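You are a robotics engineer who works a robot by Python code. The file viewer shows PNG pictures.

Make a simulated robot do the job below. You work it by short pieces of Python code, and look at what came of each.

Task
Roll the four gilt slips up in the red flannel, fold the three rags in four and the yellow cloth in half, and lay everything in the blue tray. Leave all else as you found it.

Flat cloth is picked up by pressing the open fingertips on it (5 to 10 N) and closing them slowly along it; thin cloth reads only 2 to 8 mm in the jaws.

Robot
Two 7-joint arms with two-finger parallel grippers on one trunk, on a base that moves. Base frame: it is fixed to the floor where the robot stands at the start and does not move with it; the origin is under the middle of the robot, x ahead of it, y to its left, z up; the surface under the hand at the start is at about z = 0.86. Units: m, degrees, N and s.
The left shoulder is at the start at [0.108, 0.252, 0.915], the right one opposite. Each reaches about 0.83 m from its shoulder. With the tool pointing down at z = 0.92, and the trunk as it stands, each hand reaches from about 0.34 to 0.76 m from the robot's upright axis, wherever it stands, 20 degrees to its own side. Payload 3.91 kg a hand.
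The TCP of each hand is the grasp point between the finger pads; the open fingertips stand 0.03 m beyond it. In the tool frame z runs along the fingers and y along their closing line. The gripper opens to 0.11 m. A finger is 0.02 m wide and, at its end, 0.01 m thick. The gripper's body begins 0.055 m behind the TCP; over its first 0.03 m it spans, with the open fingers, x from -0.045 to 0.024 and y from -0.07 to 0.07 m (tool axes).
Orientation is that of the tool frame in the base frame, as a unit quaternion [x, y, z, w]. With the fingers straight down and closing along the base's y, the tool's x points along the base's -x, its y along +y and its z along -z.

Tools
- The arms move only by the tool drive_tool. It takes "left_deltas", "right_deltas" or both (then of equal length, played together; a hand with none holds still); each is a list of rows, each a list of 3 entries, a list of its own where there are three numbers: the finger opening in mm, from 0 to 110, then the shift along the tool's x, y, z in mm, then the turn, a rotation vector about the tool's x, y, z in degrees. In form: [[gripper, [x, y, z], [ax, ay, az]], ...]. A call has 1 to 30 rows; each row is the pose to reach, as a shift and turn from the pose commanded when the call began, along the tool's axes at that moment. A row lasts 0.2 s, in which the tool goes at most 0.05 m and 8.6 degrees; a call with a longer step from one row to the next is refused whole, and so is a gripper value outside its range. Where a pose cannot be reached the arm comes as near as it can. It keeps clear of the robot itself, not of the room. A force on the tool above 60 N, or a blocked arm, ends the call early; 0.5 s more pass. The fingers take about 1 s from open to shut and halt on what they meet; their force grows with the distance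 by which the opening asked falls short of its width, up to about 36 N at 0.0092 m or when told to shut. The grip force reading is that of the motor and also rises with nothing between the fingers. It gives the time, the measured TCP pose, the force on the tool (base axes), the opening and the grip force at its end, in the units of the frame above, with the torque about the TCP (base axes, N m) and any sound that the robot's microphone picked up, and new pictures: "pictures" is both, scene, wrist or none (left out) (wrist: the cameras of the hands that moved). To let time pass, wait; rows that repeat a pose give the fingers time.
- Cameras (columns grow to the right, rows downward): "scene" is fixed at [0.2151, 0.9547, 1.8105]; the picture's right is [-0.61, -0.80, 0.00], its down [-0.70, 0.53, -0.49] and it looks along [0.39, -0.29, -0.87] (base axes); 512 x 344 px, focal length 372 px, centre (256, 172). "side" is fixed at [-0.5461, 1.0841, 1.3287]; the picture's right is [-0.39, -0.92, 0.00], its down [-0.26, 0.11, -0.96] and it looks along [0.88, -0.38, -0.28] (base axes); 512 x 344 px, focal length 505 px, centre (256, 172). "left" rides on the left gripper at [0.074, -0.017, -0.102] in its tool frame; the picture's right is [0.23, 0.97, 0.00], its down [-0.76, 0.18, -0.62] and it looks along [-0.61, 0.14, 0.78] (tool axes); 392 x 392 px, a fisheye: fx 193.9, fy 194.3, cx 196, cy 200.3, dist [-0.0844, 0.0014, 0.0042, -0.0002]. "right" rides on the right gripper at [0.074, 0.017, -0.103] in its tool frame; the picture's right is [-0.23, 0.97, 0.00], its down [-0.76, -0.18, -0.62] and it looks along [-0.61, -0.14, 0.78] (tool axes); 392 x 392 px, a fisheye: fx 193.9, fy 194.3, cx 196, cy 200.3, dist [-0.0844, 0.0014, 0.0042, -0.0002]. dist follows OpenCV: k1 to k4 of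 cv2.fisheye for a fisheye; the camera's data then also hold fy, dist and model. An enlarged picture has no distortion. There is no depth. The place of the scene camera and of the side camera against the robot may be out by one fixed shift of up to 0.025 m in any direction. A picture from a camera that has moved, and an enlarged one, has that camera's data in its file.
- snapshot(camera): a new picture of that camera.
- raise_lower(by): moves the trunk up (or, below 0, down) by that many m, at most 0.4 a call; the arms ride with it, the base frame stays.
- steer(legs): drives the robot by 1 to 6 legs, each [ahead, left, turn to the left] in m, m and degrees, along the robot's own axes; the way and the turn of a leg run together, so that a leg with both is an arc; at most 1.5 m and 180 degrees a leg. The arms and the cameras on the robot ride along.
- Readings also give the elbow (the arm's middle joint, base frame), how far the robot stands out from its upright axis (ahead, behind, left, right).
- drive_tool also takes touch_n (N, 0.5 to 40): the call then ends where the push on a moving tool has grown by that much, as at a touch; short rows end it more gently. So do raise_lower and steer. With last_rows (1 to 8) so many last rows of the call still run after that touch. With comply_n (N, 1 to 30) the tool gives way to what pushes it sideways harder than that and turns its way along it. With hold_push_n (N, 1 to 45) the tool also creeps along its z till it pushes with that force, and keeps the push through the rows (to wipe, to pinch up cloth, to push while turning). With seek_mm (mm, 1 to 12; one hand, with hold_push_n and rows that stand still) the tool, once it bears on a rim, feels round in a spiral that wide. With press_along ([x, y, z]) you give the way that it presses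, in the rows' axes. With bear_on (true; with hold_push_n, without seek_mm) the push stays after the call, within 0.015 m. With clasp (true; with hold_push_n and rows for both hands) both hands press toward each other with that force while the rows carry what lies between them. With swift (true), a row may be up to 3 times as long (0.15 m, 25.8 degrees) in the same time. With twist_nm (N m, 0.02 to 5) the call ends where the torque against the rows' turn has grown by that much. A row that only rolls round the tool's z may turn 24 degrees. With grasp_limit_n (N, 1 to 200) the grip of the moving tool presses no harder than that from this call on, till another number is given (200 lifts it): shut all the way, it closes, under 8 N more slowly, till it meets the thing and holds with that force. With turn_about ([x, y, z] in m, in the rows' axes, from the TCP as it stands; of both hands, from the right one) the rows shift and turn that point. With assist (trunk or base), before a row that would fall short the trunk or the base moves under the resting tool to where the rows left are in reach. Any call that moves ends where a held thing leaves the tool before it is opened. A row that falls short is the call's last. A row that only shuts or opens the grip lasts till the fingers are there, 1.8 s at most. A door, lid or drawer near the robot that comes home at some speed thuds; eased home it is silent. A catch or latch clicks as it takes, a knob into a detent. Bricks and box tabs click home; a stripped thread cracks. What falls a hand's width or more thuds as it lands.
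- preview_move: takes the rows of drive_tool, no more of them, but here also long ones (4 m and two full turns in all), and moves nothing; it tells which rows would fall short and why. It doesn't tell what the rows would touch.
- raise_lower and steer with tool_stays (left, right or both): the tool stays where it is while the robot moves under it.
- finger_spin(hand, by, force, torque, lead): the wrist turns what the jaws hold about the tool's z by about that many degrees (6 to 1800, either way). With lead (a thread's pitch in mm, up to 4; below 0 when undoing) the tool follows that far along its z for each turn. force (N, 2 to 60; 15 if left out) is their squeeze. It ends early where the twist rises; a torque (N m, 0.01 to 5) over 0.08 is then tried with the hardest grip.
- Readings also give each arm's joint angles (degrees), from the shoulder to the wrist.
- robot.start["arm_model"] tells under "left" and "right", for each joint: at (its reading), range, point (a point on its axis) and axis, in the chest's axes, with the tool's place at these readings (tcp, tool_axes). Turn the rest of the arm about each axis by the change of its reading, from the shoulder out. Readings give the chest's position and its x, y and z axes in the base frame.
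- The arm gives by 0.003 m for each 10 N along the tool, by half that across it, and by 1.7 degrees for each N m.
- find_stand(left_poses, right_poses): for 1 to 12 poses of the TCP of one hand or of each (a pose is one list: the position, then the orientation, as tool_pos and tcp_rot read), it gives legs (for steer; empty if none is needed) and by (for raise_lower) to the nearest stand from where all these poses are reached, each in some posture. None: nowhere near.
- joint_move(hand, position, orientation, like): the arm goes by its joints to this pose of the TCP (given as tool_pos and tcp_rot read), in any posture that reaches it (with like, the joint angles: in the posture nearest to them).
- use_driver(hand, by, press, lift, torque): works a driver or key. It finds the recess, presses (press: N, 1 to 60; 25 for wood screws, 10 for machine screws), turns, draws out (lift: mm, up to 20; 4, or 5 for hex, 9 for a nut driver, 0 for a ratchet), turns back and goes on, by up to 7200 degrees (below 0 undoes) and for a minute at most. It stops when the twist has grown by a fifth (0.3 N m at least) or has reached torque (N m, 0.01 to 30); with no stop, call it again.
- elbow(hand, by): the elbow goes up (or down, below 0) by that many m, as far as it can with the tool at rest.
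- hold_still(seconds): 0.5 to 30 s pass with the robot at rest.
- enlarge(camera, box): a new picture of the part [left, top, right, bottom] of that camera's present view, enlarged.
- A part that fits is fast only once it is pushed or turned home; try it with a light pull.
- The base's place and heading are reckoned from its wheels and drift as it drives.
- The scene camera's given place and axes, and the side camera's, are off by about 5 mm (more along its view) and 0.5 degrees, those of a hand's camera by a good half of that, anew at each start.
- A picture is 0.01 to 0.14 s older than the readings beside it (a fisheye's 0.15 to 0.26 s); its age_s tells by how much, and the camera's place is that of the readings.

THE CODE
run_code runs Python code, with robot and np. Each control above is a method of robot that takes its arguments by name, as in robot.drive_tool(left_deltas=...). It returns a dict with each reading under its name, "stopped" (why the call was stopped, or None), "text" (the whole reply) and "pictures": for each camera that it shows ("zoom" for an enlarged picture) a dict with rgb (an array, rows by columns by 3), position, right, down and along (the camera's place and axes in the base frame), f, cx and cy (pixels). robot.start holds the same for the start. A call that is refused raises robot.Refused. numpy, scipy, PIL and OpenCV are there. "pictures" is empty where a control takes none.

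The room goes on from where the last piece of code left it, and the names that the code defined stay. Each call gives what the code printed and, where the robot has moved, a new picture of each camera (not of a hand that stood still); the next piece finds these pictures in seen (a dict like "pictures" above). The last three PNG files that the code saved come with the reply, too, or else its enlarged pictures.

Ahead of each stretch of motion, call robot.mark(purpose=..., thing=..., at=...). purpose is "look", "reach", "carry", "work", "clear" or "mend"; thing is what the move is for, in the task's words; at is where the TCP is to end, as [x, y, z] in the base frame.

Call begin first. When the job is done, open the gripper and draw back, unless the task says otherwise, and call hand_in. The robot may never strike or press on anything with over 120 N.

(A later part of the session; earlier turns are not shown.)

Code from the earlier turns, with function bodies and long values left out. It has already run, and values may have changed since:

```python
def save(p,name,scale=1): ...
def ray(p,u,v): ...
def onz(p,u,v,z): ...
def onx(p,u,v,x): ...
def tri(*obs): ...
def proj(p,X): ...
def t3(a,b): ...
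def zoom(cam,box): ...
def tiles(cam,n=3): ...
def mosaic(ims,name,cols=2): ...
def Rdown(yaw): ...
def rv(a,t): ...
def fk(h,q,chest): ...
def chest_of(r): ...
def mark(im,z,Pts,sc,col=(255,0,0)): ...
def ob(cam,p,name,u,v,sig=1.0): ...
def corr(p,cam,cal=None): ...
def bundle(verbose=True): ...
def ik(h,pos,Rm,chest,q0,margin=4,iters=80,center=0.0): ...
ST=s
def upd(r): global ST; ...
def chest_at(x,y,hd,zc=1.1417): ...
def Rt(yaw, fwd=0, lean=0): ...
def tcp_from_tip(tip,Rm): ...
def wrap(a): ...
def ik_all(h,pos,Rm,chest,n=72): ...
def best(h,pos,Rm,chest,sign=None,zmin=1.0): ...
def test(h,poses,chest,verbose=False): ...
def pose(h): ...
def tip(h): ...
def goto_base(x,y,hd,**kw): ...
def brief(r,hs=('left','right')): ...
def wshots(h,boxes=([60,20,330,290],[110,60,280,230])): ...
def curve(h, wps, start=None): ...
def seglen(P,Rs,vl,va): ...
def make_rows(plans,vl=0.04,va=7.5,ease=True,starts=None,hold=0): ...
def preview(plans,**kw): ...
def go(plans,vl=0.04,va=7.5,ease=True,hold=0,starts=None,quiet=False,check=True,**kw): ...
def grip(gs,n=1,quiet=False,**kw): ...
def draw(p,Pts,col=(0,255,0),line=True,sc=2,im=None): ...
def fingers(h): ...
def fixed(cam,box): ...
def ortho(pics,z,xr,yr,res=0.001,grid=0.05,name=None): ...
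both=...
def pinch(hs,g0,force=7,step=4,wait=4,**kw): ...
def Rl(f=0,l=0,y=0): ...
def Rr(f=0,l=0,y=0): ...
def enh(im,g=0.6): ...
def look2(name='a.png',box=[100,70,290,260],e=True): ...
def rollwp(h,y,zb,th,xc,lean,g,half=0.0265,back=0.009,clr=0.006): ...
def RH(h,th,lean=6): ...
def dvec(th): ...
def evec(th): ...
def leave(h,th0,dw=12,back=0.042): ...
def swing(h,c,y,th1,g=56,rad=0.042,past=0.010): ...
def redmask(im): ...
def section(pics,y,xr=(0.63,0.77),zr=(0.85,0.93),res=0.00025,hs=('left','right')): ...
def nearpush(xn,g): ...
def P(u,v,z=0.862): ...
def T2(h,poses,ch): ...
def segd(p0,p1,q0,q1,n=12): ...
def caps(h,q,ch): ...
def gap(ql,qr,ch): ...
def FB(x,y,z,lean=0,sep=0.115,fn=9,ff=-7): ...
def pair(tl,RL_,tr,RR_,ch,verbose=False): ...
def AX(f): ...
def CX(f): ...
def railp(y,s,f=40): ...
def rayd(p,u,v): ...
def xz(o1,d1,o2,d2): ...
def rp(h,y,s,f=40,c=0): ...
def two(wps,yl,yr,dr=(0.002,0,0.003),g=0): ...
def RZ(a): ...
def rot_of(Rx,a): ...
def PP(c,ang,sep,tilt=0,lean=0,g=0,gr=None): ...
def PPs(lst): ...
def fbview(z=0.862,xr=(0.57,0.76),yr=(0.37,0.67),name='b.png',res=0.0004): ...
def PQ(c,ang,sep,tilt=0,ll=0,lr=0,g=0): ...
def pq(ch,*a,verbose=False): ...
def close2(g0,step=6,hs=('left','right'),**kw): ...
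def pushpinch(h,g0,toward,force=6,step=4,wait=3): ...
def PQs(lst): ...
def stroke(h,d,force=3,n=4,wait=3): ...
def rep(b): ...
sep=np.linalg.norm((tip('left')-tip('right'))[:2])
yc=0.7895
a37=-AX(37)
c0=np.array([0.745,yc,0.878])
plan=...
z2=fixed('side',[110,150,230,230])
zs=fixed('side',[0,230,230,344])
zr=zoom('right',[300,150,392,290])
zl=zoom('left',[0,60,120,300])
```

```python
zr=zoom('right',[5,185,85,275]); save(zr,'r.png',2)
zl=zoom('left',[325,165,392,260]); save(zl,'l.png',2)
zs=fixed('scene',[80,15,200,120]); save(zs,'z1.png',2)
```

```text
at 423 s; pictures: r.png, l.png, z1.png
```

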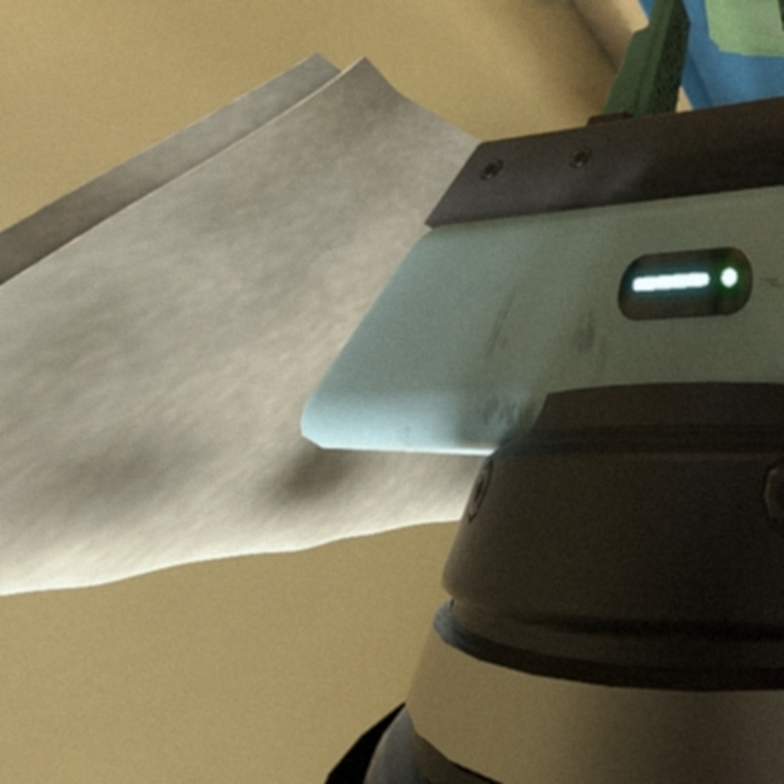

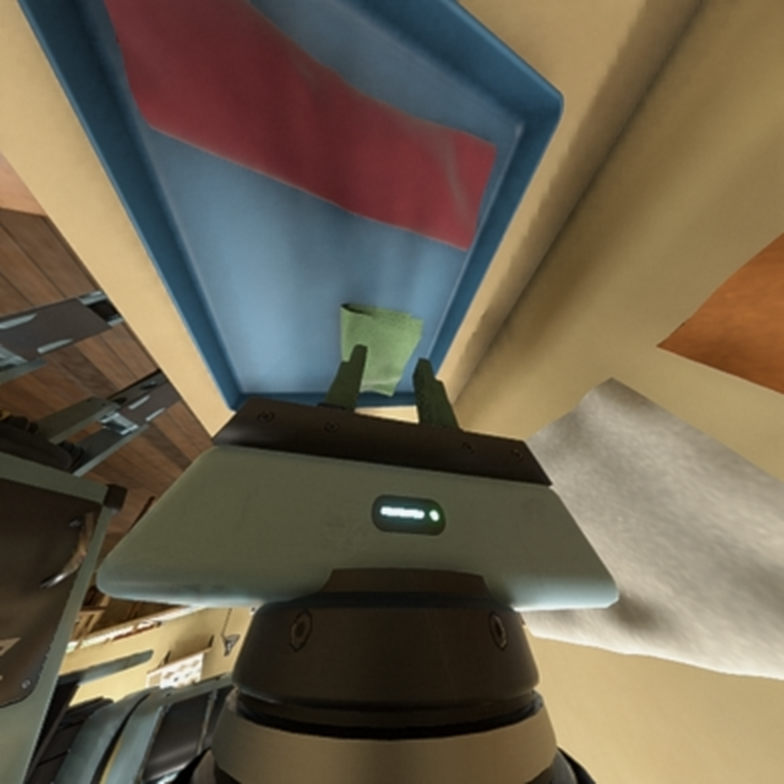

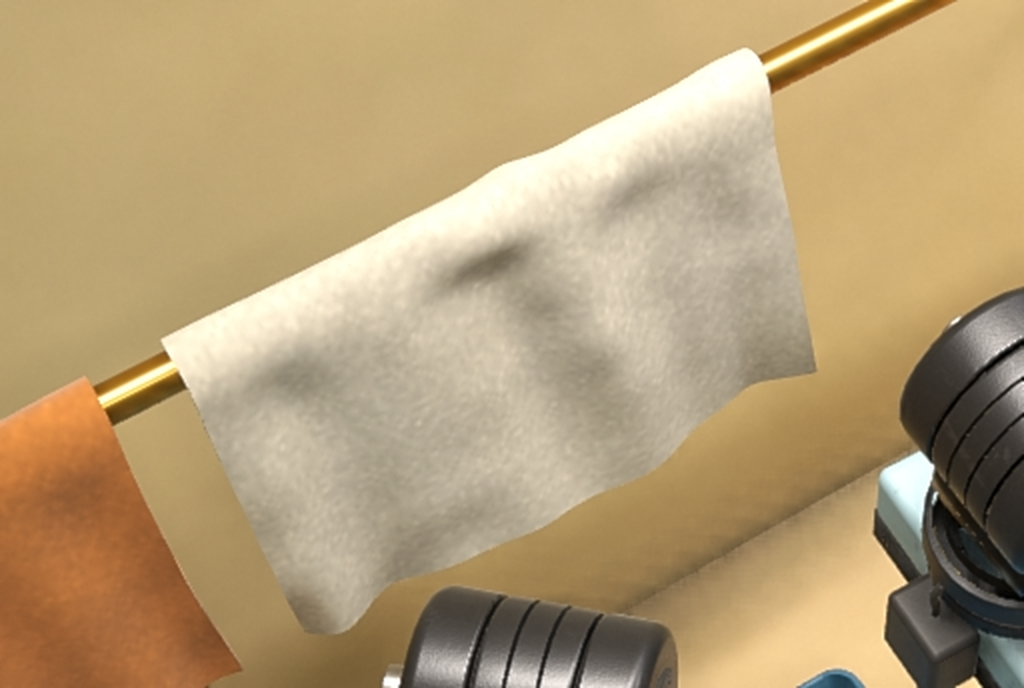

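```python
print('front',tri((zr,365/2,57/2),(zs,816/2,372/2)))
for x in (0.92,0.925,0.93,0.935): print(x,onx(zr,317/2,54/2,x).round(4))
ch=chest_of(ST)
for tl_ in (40,50): print('white',tl_,pq(ch,(0.931,0.783,1.186),90,0.198,tl_),pq(ch,(0.84,0.783,1.30),90,0.198,tl_-6))
for ang,yc_ in [(90,0.55),(100,0.545)]:
    f=np.array([np.cos(np.radians(ang-90)),np.sin(np.radians(ang-90)),0]); c=np.array([0.77,yc_,0])
    for xs in (0,-0.03):
        cc=c+np.array([xs,0,0])
        print(ang,xs,'hang',pq(ch,cc+f*0.085+[0,0,1.0],ang,0.198,8),'end',pq(ch,cc-f*0.055+[0,0,0.873],ang,0.198,26),'pinch',pq(ch,cc-f*0.005+[0,0,0.858],ang+90,0.12,0,4,-6),'up',pq(ch,cc+[0,0.05,1.04],ang+60,0.12,0,4,-6))
```

```text
front (array([0.9043, 0.6795, 1.0635]), [0.0, 0.0])
0.92 [0.92   0.673  1.0687]
0.925 [0.925  0.6742 1.0674]
0.93 [0.93   0.6754 1.0661]
0.935 [0.935  0.6766 1.0648]
white 40 L42 R29 g88 L29 R21 g88
white 50 L48 R32 g88 L34 R21 g88
90 0 hang L11 R35 g87 end L34 R10 g87 pinch L14 R39 g26 up L27 R33 g48
90 -0.03 hang L17 R35 g87 end L34 R5 g87 pinch L16 R40 g34 up L29 R33 g48
100 0 hang L16 R36 g88 end L29 R12 g87 pinch L10 R38 g12 up L25 R31 g44
100 -0.03 hang L21 R36 g88 end L29 R6 g87 pinch L13 R38 g21 up L27 R33 g47
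at 423 s; pictures: none, as the robot has not moved
```

```python
for tl_ in (25,30,35): print('white',tl_,pq(ch,(0.931,0.783,1.186),90,0.198,tl_),pq(ch,(0.895,0.783,1.245),90,0.198,tl_),pq(ch,(0.84,0.783,1.30),90,0.198,tl_+3))
TF=32
RL0=np.array([0.925,0,1.193]); RR0=np.array([0.9285,0,1.195])
plan={'left':[(np.array([0.78,0.875,1.12]),Rl(22,1),44),(np.array([0.82,0.88,1.225]),Rl(30,0),46),(rp('left',0.882,-0.06,TF),Rl(TF,0),46)],
      'right':[(np.array([0.78,0.692,1.12]),Rr(22,-1),44),(np.array([0.82,0.686,1.225]),Rr(30,0),46),(rp('right',0.685,-0.06,TF),Rr(TF,0),46)]}
robot.mark(purpose='reach',thing='white rag',at=[float(v) for v in tcp_from_tip(rp('left',0.882,0.009,TF),Rl(TF,0))])
r=go(plan,vl=0.035,va=7,pictures='none')
zl=zoom('left',[125,60,235,170]); zr=zoom('right',[160,70,270,180])
save(zl,'l.png',2); save(zr,'r.png',2)
```

```text
white 25 L-- R20 L29 R21 g88 L26 R20 g88
white 30 L32 R24 g88 L34 R24 g88 L28 R20 g88
white 35 L37 R27 g88 L36 R27 g88 L31 R21 g88
left tip [0.8933 0.8819 1.2438] w 46.6 gf 0.1 F [0.7, -0.3, 1.1] q [133  16 -86  51  89 -81 -69] elb [0.5  0.96 1.32]
right tip [0.8979 0.6845 1.2451] w 47.0 gf 0.1 F [-0.4, 0.5, 0.4] q [136   3 -88  52  79 -94 -28] elb [0.65 0.43 1.33]
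  | left joints allow a turn about the tool's z of: [100.0, -240.0]
  | right joints allow a turn about the tool's z of: [200.0, -140.0]
at 425 s; pictures: scene, right, left, side, l.png, r.png
```

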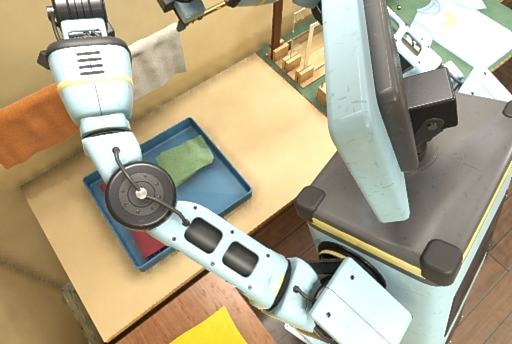

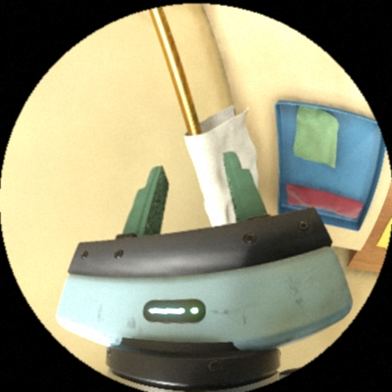

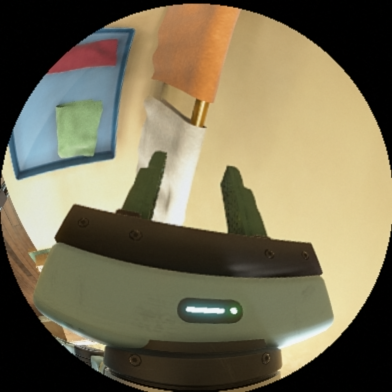

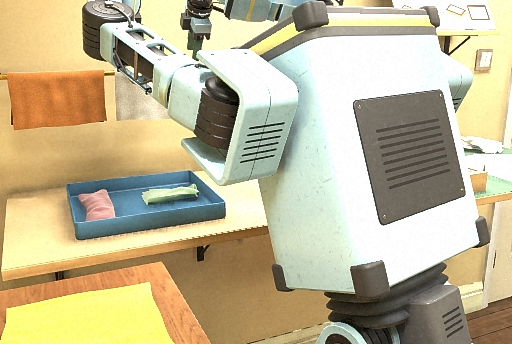

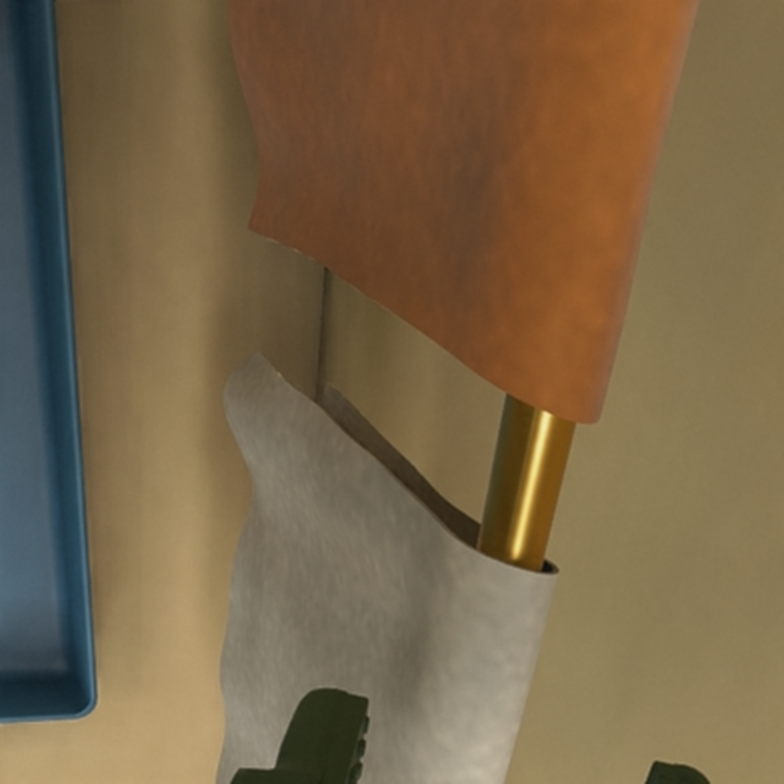

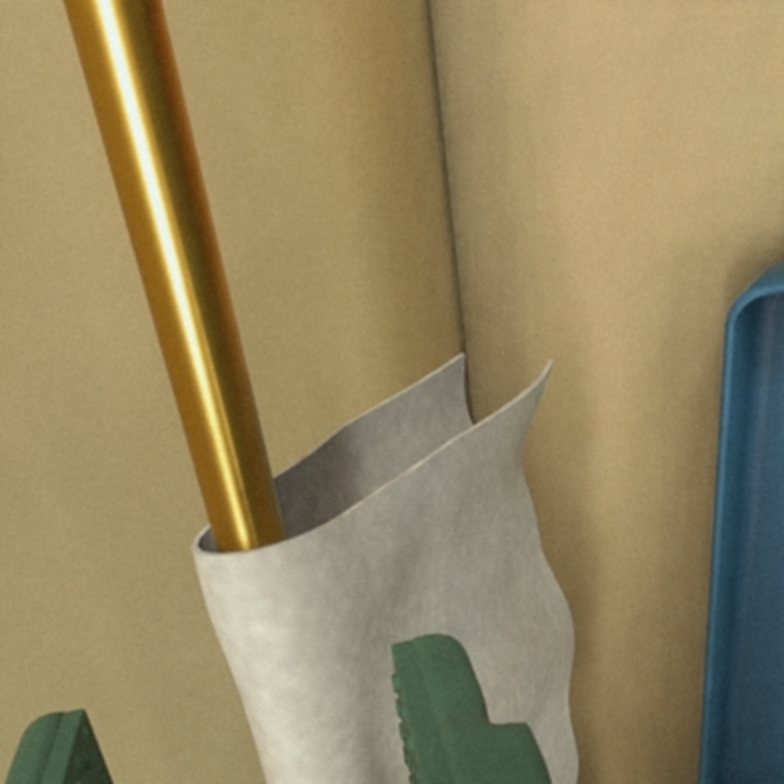

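```python
print('railL',onz(zl,514/2,550/2,1.193).round(4),onz(zl,540/2,420/2,1.193).round(4))
print('railR',onz(zr,245/2,530/2,1.195).round(4),onz(zr,113/2,10/2,1.195).round(4))
print('edgeL',onz(zl,520/2,567/2,1.203).round(4),'edgeR',onz(zr,235/2,552/2,1.205).round(4),'orange',onz(zl,560/2,417/2,1.203).round(4))
for z in (1.055,1.065,1.075): print(z,'fL',onz(zl,261/2,353/2,z).round(4),'bL',onz(zl,332/2,384/2,z).round(4),'fR',onz(zr,552/2,360/2,z).round(4),'bR',onz(zr,463/2,353/2,z).round(4))
```

```text
railL [0.9219 0.9028 1.193 ] [0.921  0.9269 1.193 ]
railR [0.928  0.6719 1.195 ] [0.9297 0.5938 1.195 ]
edgeL [0.917 0.903 1.203] edgeR [0.924 0.672 1.205] orange [0.918  0.9297 1.203 ]
1.055 fL [0.9178 0.9078 1.055 ] bL [0.9405 0.9028 1.055 ] fR [0.9136 0.6813 1.055 ] bR [0.9397 0.6768 1.055 ]
1.065 fL [0.9141 0.9095 1.065 ] bL [0.9361 0.9046 1.065 ] fR [0.9103 0.6789 1.065 ] bR [0.9354 0.6745 1.065 ]
1.075 fL [0.9104 0.9111 1.075 ] bL [0.9316 0.9064 1.075 ] fR [0.9069 0.6765 1.075 ] bR [0.9311 0.6723 1.075 ]
at 425 s; pictures: none, as the robot has not moved
```

```python
RL0=np.array([0.9218,0,1.193]); RR0=np.array([0.9275,0,1.195])
r=go({'left':[(rp('left',0.885,0.009,TF),Rl(TF,0),36)],'right':[(rp('right',0.690,0.009,TF),Rr(TF,0),36)]},vl=0.015,pictures='none')
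r=grip({'left':0,'right':0},n=2,grasp_limit_n=8)
look2('a.png',[120,100,270,250],False)
```

```text
left tip [0.9273 0.8852 1.1856] w 35.9 gf 0.1 F [0.9, -0.1, 1.3] q [128  13 -89  45  88 -75 -72] elb [0.52 0.95 1.29]
right tip [0.932  0.6902 1.1868] w 35.9 gf 0.0 F [-0.1, 0.6, 0.8] q [130   1 -89  48  75 -88 -29] elb [0.66 0.44 1.3 ]
  | left joints allow a turn about the tool's z of: [100.0, -240.0]
  | right joints allow a turn about the tool's z of: [200.0, -140.0]
left tip [0.9245 0.8858 1.1848] w 17.0 gf 5.0 F [-3.4, -0.7, 1.4] q [128  14 -88  46  88 -75 -72] elb [0.52 0.95 1.29]
right tip [0.928  0.6908 1.1855] w 17.0 gf 6.9 F [-10.0, -0.4, 0.2] q [129   1 -89  48  75 -89 -29] elb [0.66 0.44 1.3 ]
  | left joints allow a turn about the tool's z of: [100.0, -240.0]
  | right joints allow a turn about the tool's z of: [200.0, -140.0]
at 429 s; pictures: scene, right, left, side, a.png
```

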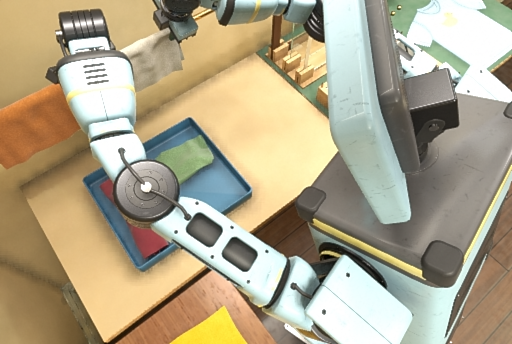

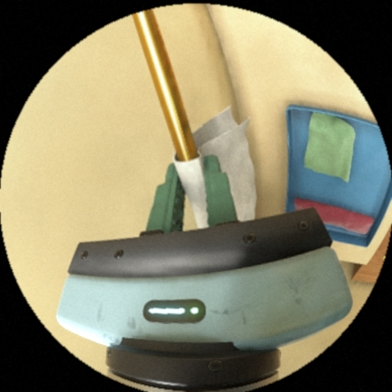

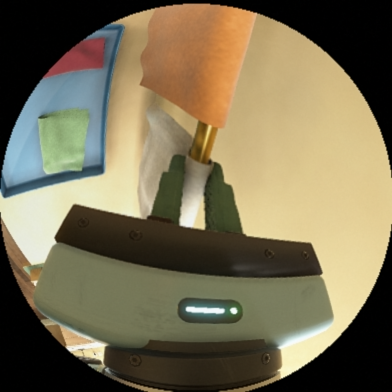

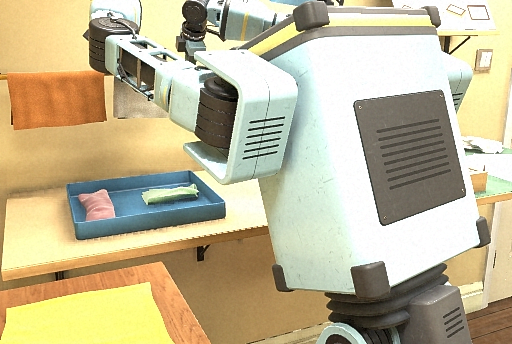

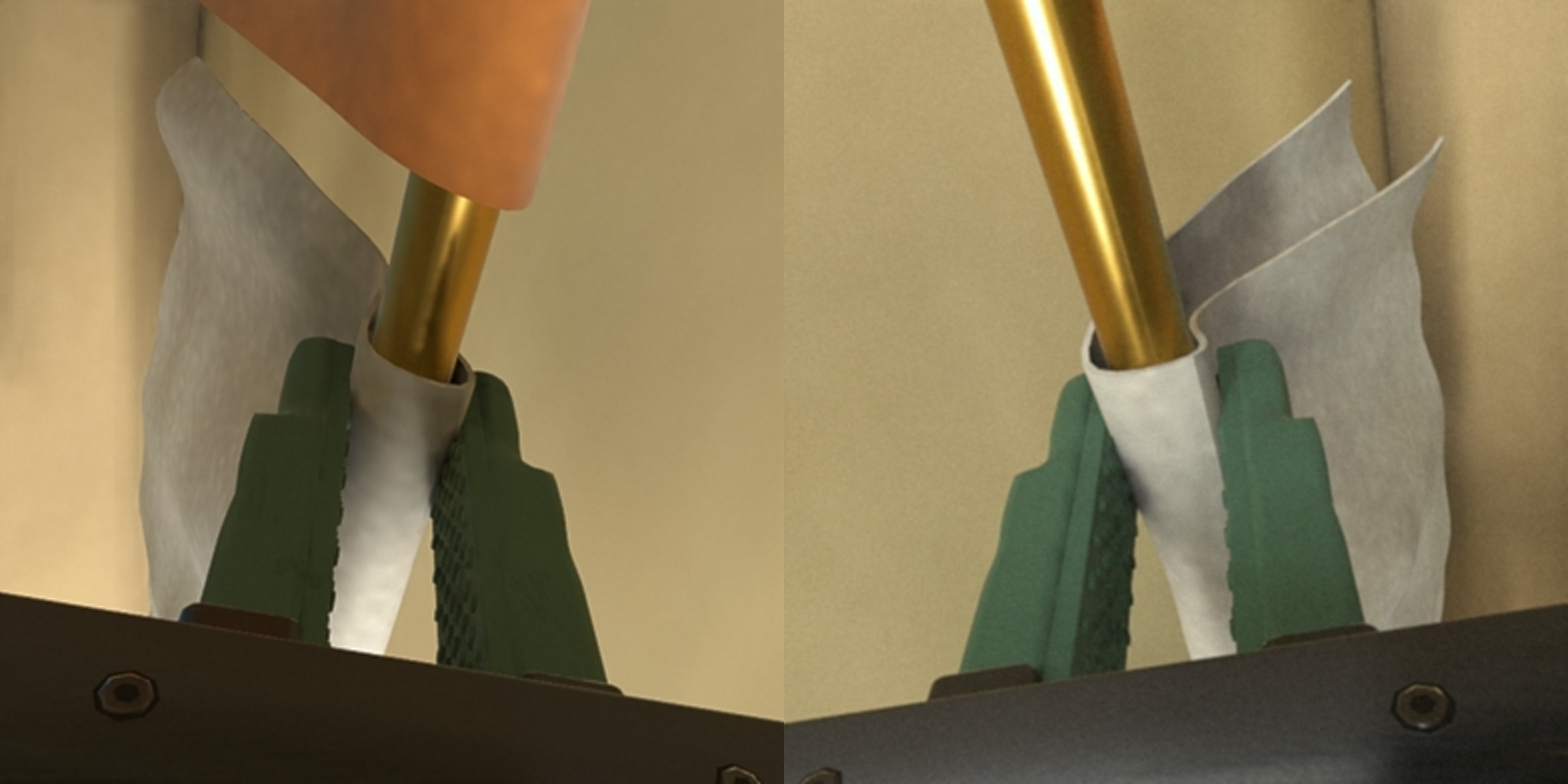

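```python
robot.mark(purpose='carry',thing='white rag',at=[0.70,0.65,0.90])
tl,tr=tip('left')-CX(TF)*0.0028,tip('right')-CX(TF)*0.0043
r=go({'left':[(tl,Rl(TF,0),0),(tl-AX(TF)*0.027,Rl(TF,0),0)],'right':[(tr,Rr(TF,0),0),(tr-AX(TF)*0.027,Rr(TF,0),0)]},vl=0.0025,ease=False,pictures='none')
r=grip({'left':0,'right':0},n=1,grasp_limit_n=200)
look2('a.png',[120,100,270,250],False)
```

```text
left tip [0.9102 0.8853 1.2064] w 12.9 gf 6.4 F [1.2, -0.2, 1.1] q [130  16 -88  50  88 -78 -70] elb [0.51 0.96 1.3 ]
right tip [0.914  0.6898 1.2089] w 3.0 gf 29.2 F [0.7, 0.0, 2.5] q [131   3 -87  53  75 -90 -26] elb [0.66 0.43 1.31]
  | left joints allow a turn about the tool's z of: [100.0, -240.0]
  | right joints allow a turn about the tool's z of: [200.0, -140.0]
left tip [0.9112 0.8859 1.2073] w 10.0 gf 34.7 F [0.9, -0.6, 1.0] q [130  16 -87  49  88 -78 -70] elb [0.51 0.96 1.3 ]
right tip [0.9139 0.6899 1.2087] w 3.0 gf 35.9 F [0.8, 0.3, 3.1] q [131   3 -88  54  75 -90 -26] elb [0.66 0.43 1.31]
  | left joints allow a turn about the tool's z of: [100.0, -240.0]
  | right joints allow a turn about the tool's z of: [200.0, -140.0]
at 435 s; pictures: scene, right, left, side, a.png
```

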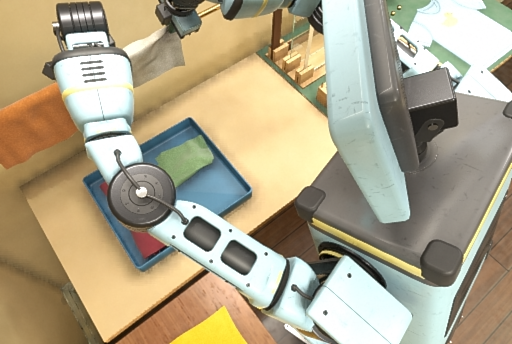

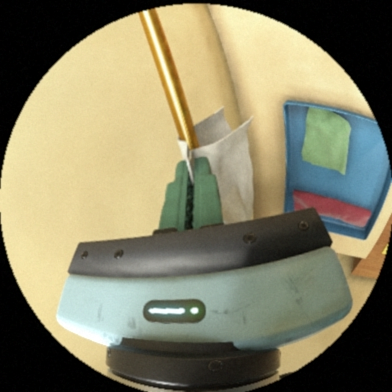

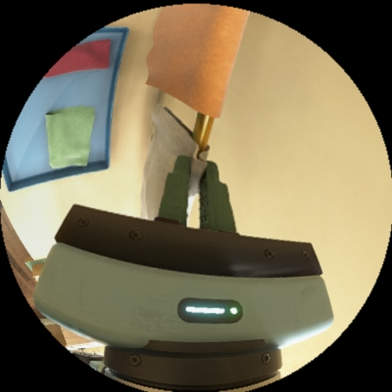

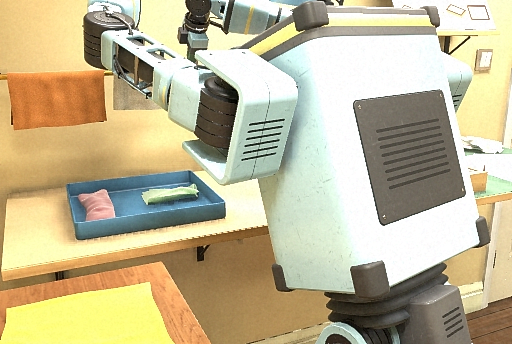

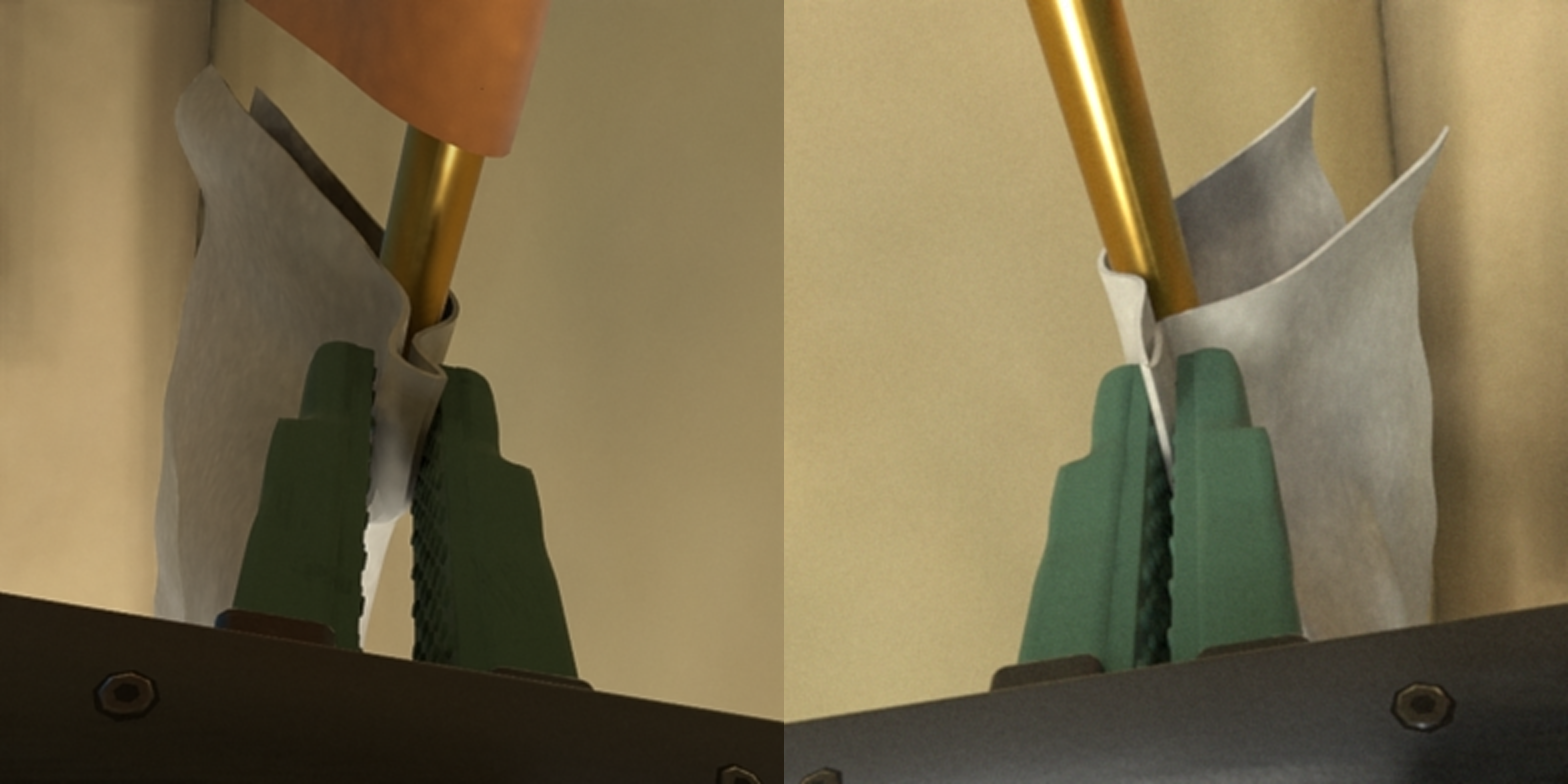

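```python
DR=np.array([0.002,0,0.0025])
sep=0.1955
plan=PQs([((0.882,0.787,1.26),90,sep,34),((0.84,0.785,1.30),90,sep,35),((0.785,0.745,1.27),90,sep,29),((0.795,0.60,1.15),90,sep,17),((0.832,0.548,1.03),90,sep,9)])
r=go(plan,vl=0.024,va=6,pictures='none')
look2('a.png',[130,70,270,230],False)
z2=fixed('side',[170,120,290,210]); save(z2,'z2.png',2)
z1=fixed('scene',[180,40,320,150]); save(z1,'z1.png',2)
```

```text
left tip [0.8309 0.6441 1.0295] w 10.0 gf 34.4 F [0.0, -0.1, 0.8] q [119  -6 -94  54  93 -84 -45] elb [0.56 0.84 1.24]
right tip [0.8329 0.4498 1.033 ] w 2.6 gf 35.8 F [-0.2, 0.1, 0.0] q [118  48 -90 100  87 -91 -23] elb [0.65 0.18 1.22]
  | left joints allow a turn about the tool's z of: [120.0, -220.0]
  | right joints allow a turn about the tool's z of: [190.0, -140.0]
at 441 s; pictures: scene, right, left, side, a.png, z2.png, z1.png
```

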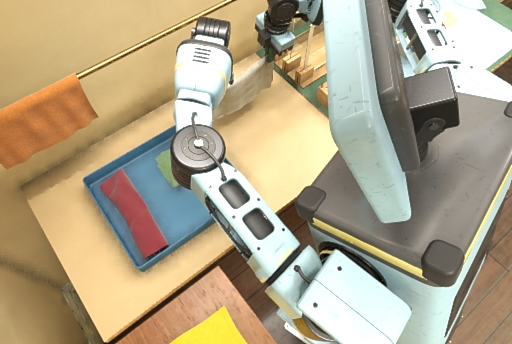

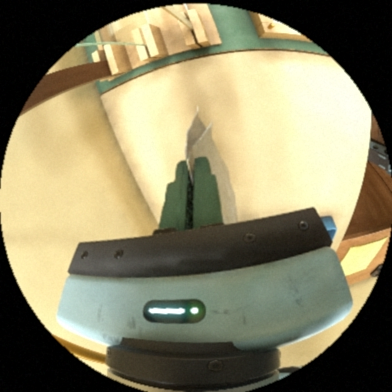

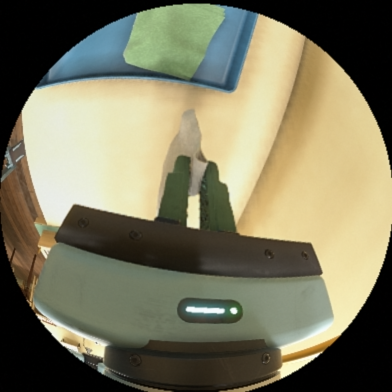

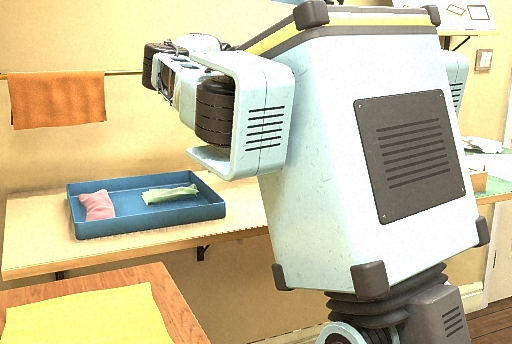

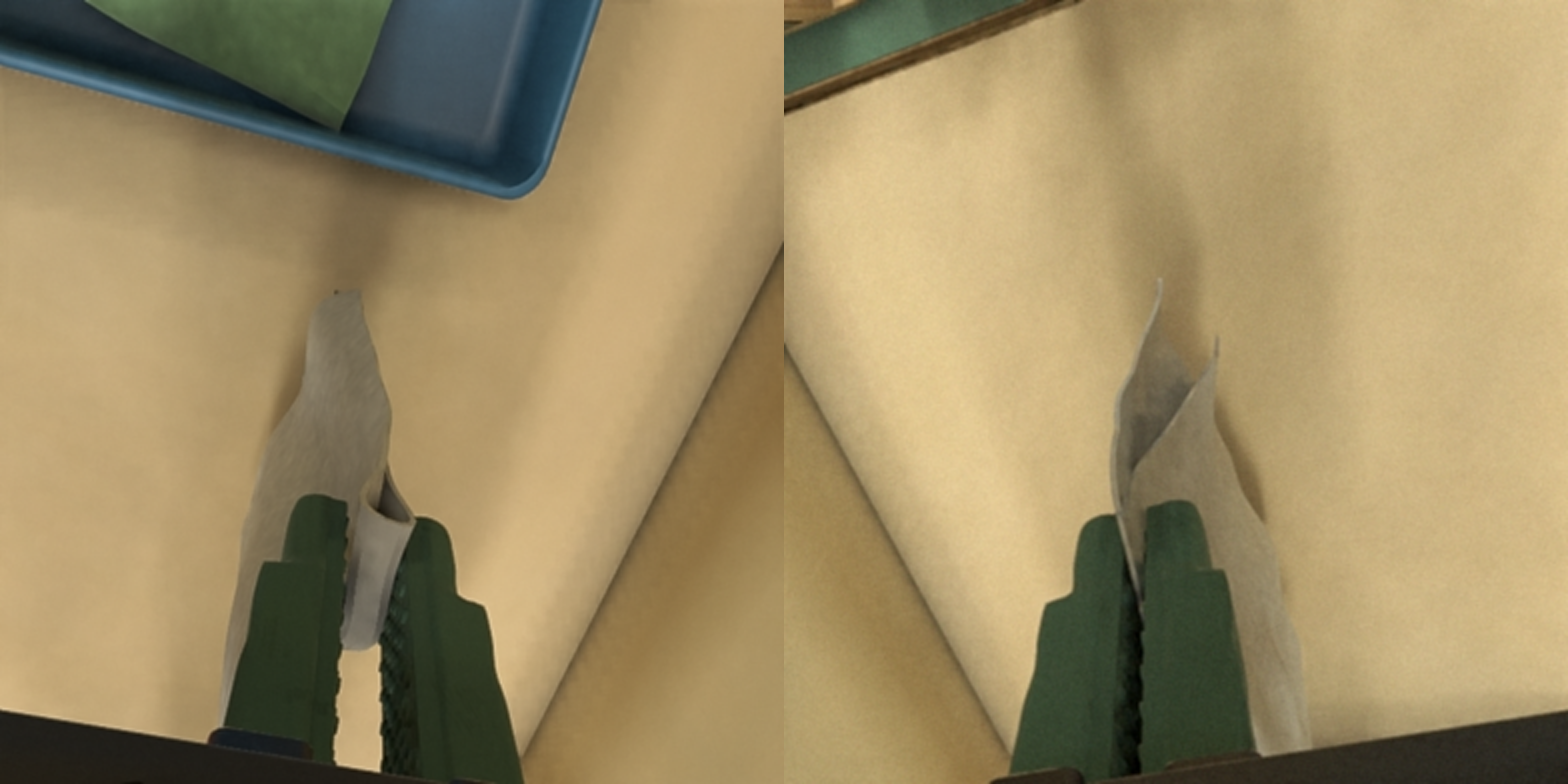

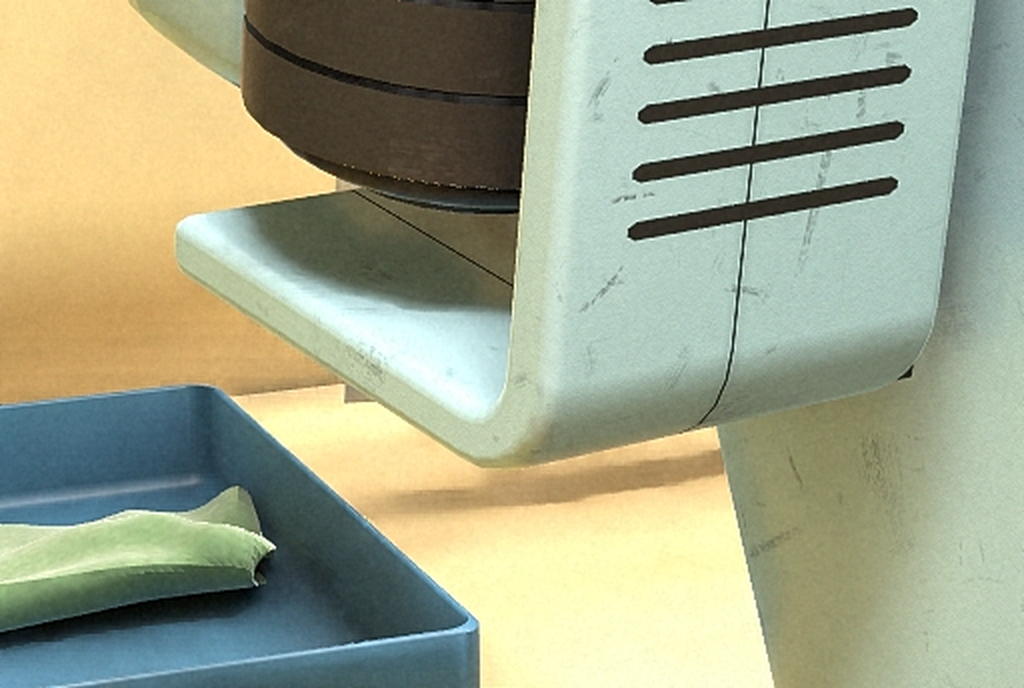

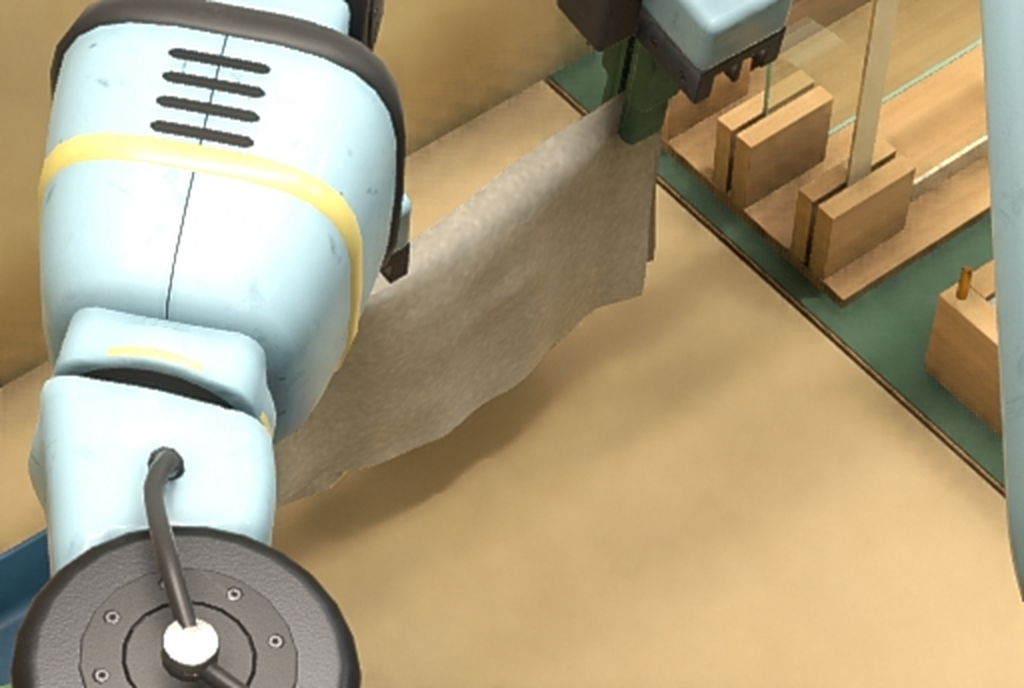

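```python
robot.mark(purpose='work',thing='white rag',at=[0.685,0.645,0.90])
yc=0.547
plan=PQs([((0.842,yc,1.003),90,sep,10),((0.835,yc,0.985),90,sep,12),((0.808,yc,0.962),90,sep,16),((0.765,yc,0.925),90,sep,21),((0.722,yc,0.892),90,sep,24),((0.695,yc,0.873),90,sep,26)])
r=go(plan,vl=0.013,va=5,pictures='none')
both(0.86,(0.66,0.88),'b.png',0.0005,(0.52,0.70),(0.38,0.56))
```

```text
left tip [0.6945 0.6457 0.8738] w 10.0 gf 34.0 F [0.7, 0.1, 1.1] q [ 112    8 -112  107   56  -68    5] elb [0.54 0.93 1.19]
right tip [0.6963 0.4498 0.8762] w 2.6 gf 36.1 F [0.0, 0.5, 0.5] q [ 100   53 -104  136   44  -85   15] elb [0.63 0.15 1.14]
  | left joints allow a turn about the tool's z of: [160.0, -230.0]
  | right joints allow a turn about the tool's z of: [210.0, -210.0]
at 445 s; pictures: scene, right, left, side, b.png
```

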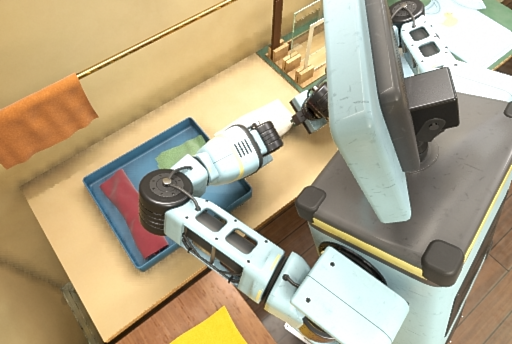

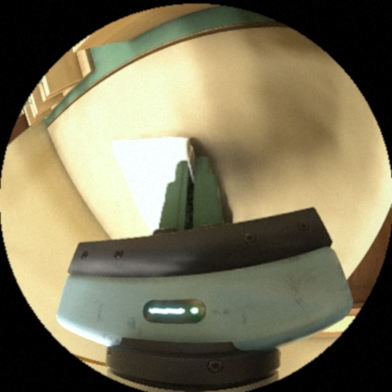

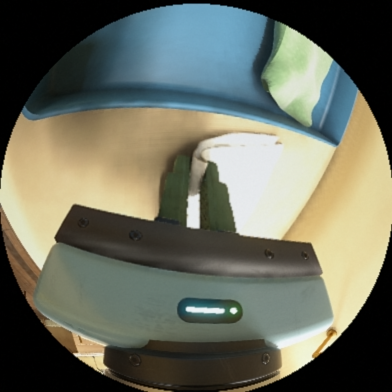

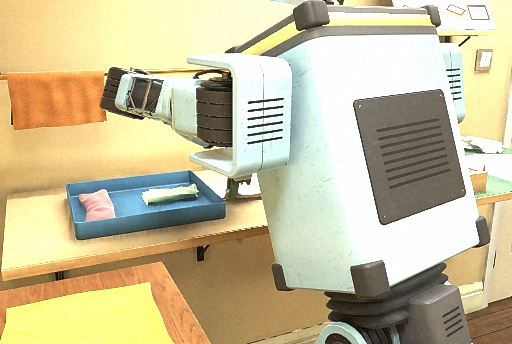

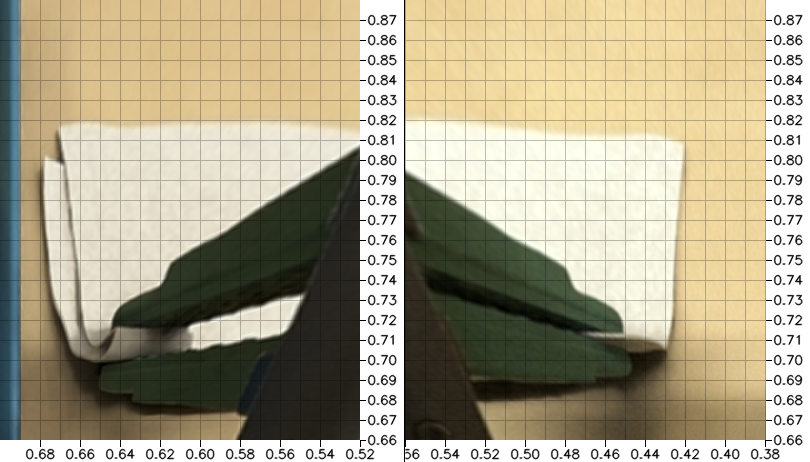

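```python
robot.mark(purpose='reach',thing='white rag',at=[0.69,0.55,0.89])
DR=np.array([0.001,0,0.0035])
c0=np.array([0.695,yc,0.873]); a26=-AX(26)
plan=PQs([(c0+[0,0,0.001],90,sep,26,0,0,18),(c0+a26*0.008,90,sep,26,0,0,24),(c0+a26*0.03,90,sep,25,0,0,26),((0.705,yc,0.935),105,0.19,14,1,-1,34),((0.735,yc,0.945),145,0.16,4,3,-4,46),((0.745,yc,0.925),180,0.125,0,4,-6,52)])
r=go(plan,vl=0.014,va=6.5,pictures='none')
pl,pr=fbview(0.860,(0.65,0.85),(0.40,0.70))
```

```text
left tip [0.6829 0.5467 0.9254] w 50.0 gf 0.1 F [0.2, 0.2, 0.6] q [110  -8 -98  83  87 -81  76] elb [0.56 0.83 1.19]
right tip [0.8078 0.5473 0.9277] w 51.4 gf 0.1 F [-0.6, -0.3, -0.7] q [ 109   30  -95   83   95  -86 -113] elb [0.69 0.28 1.18]
  | left joints allow a turn about the tool's z of: [240.0, -110.0]
  | right joints allow a turn about the tool's z of: [300.0, -60.0]
at 450 s; pictures: scene, right, left, side, b.png
```

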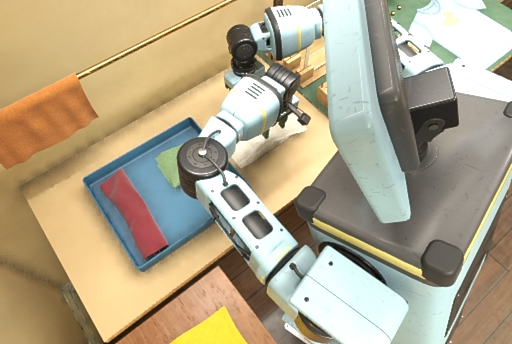

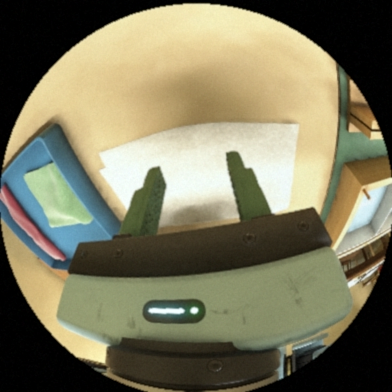

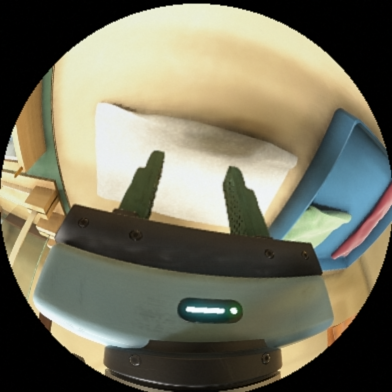

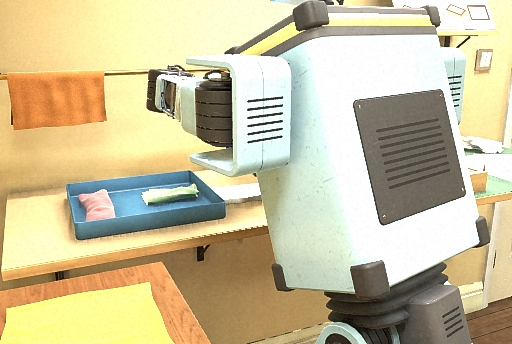

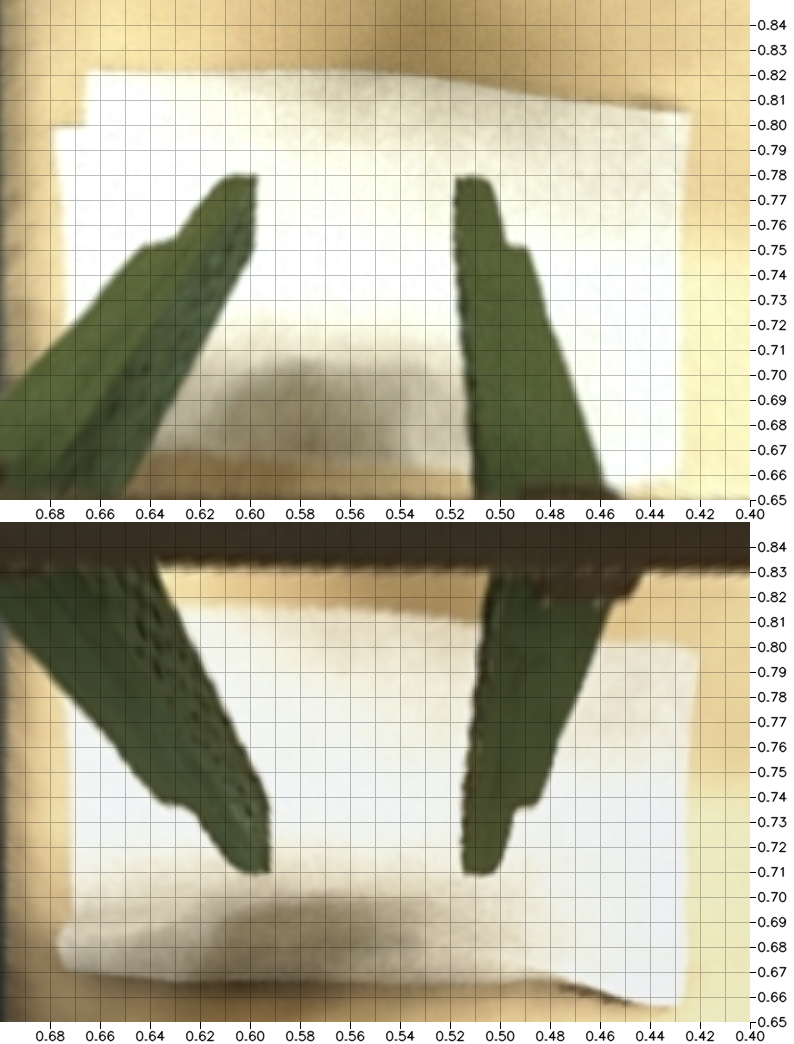

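```python
z2=fixed('side',[130,170,210,222]); save(z2,'z2.png',2)
zr=zoom('right',[15,150,105,240]); save(zr,'r.png',2)
a=zoom('right',[255,105,320,175]); save(a,'a.png',2)
```

```text
at 450 s; pictures: z2.png, r.png, a.png
```

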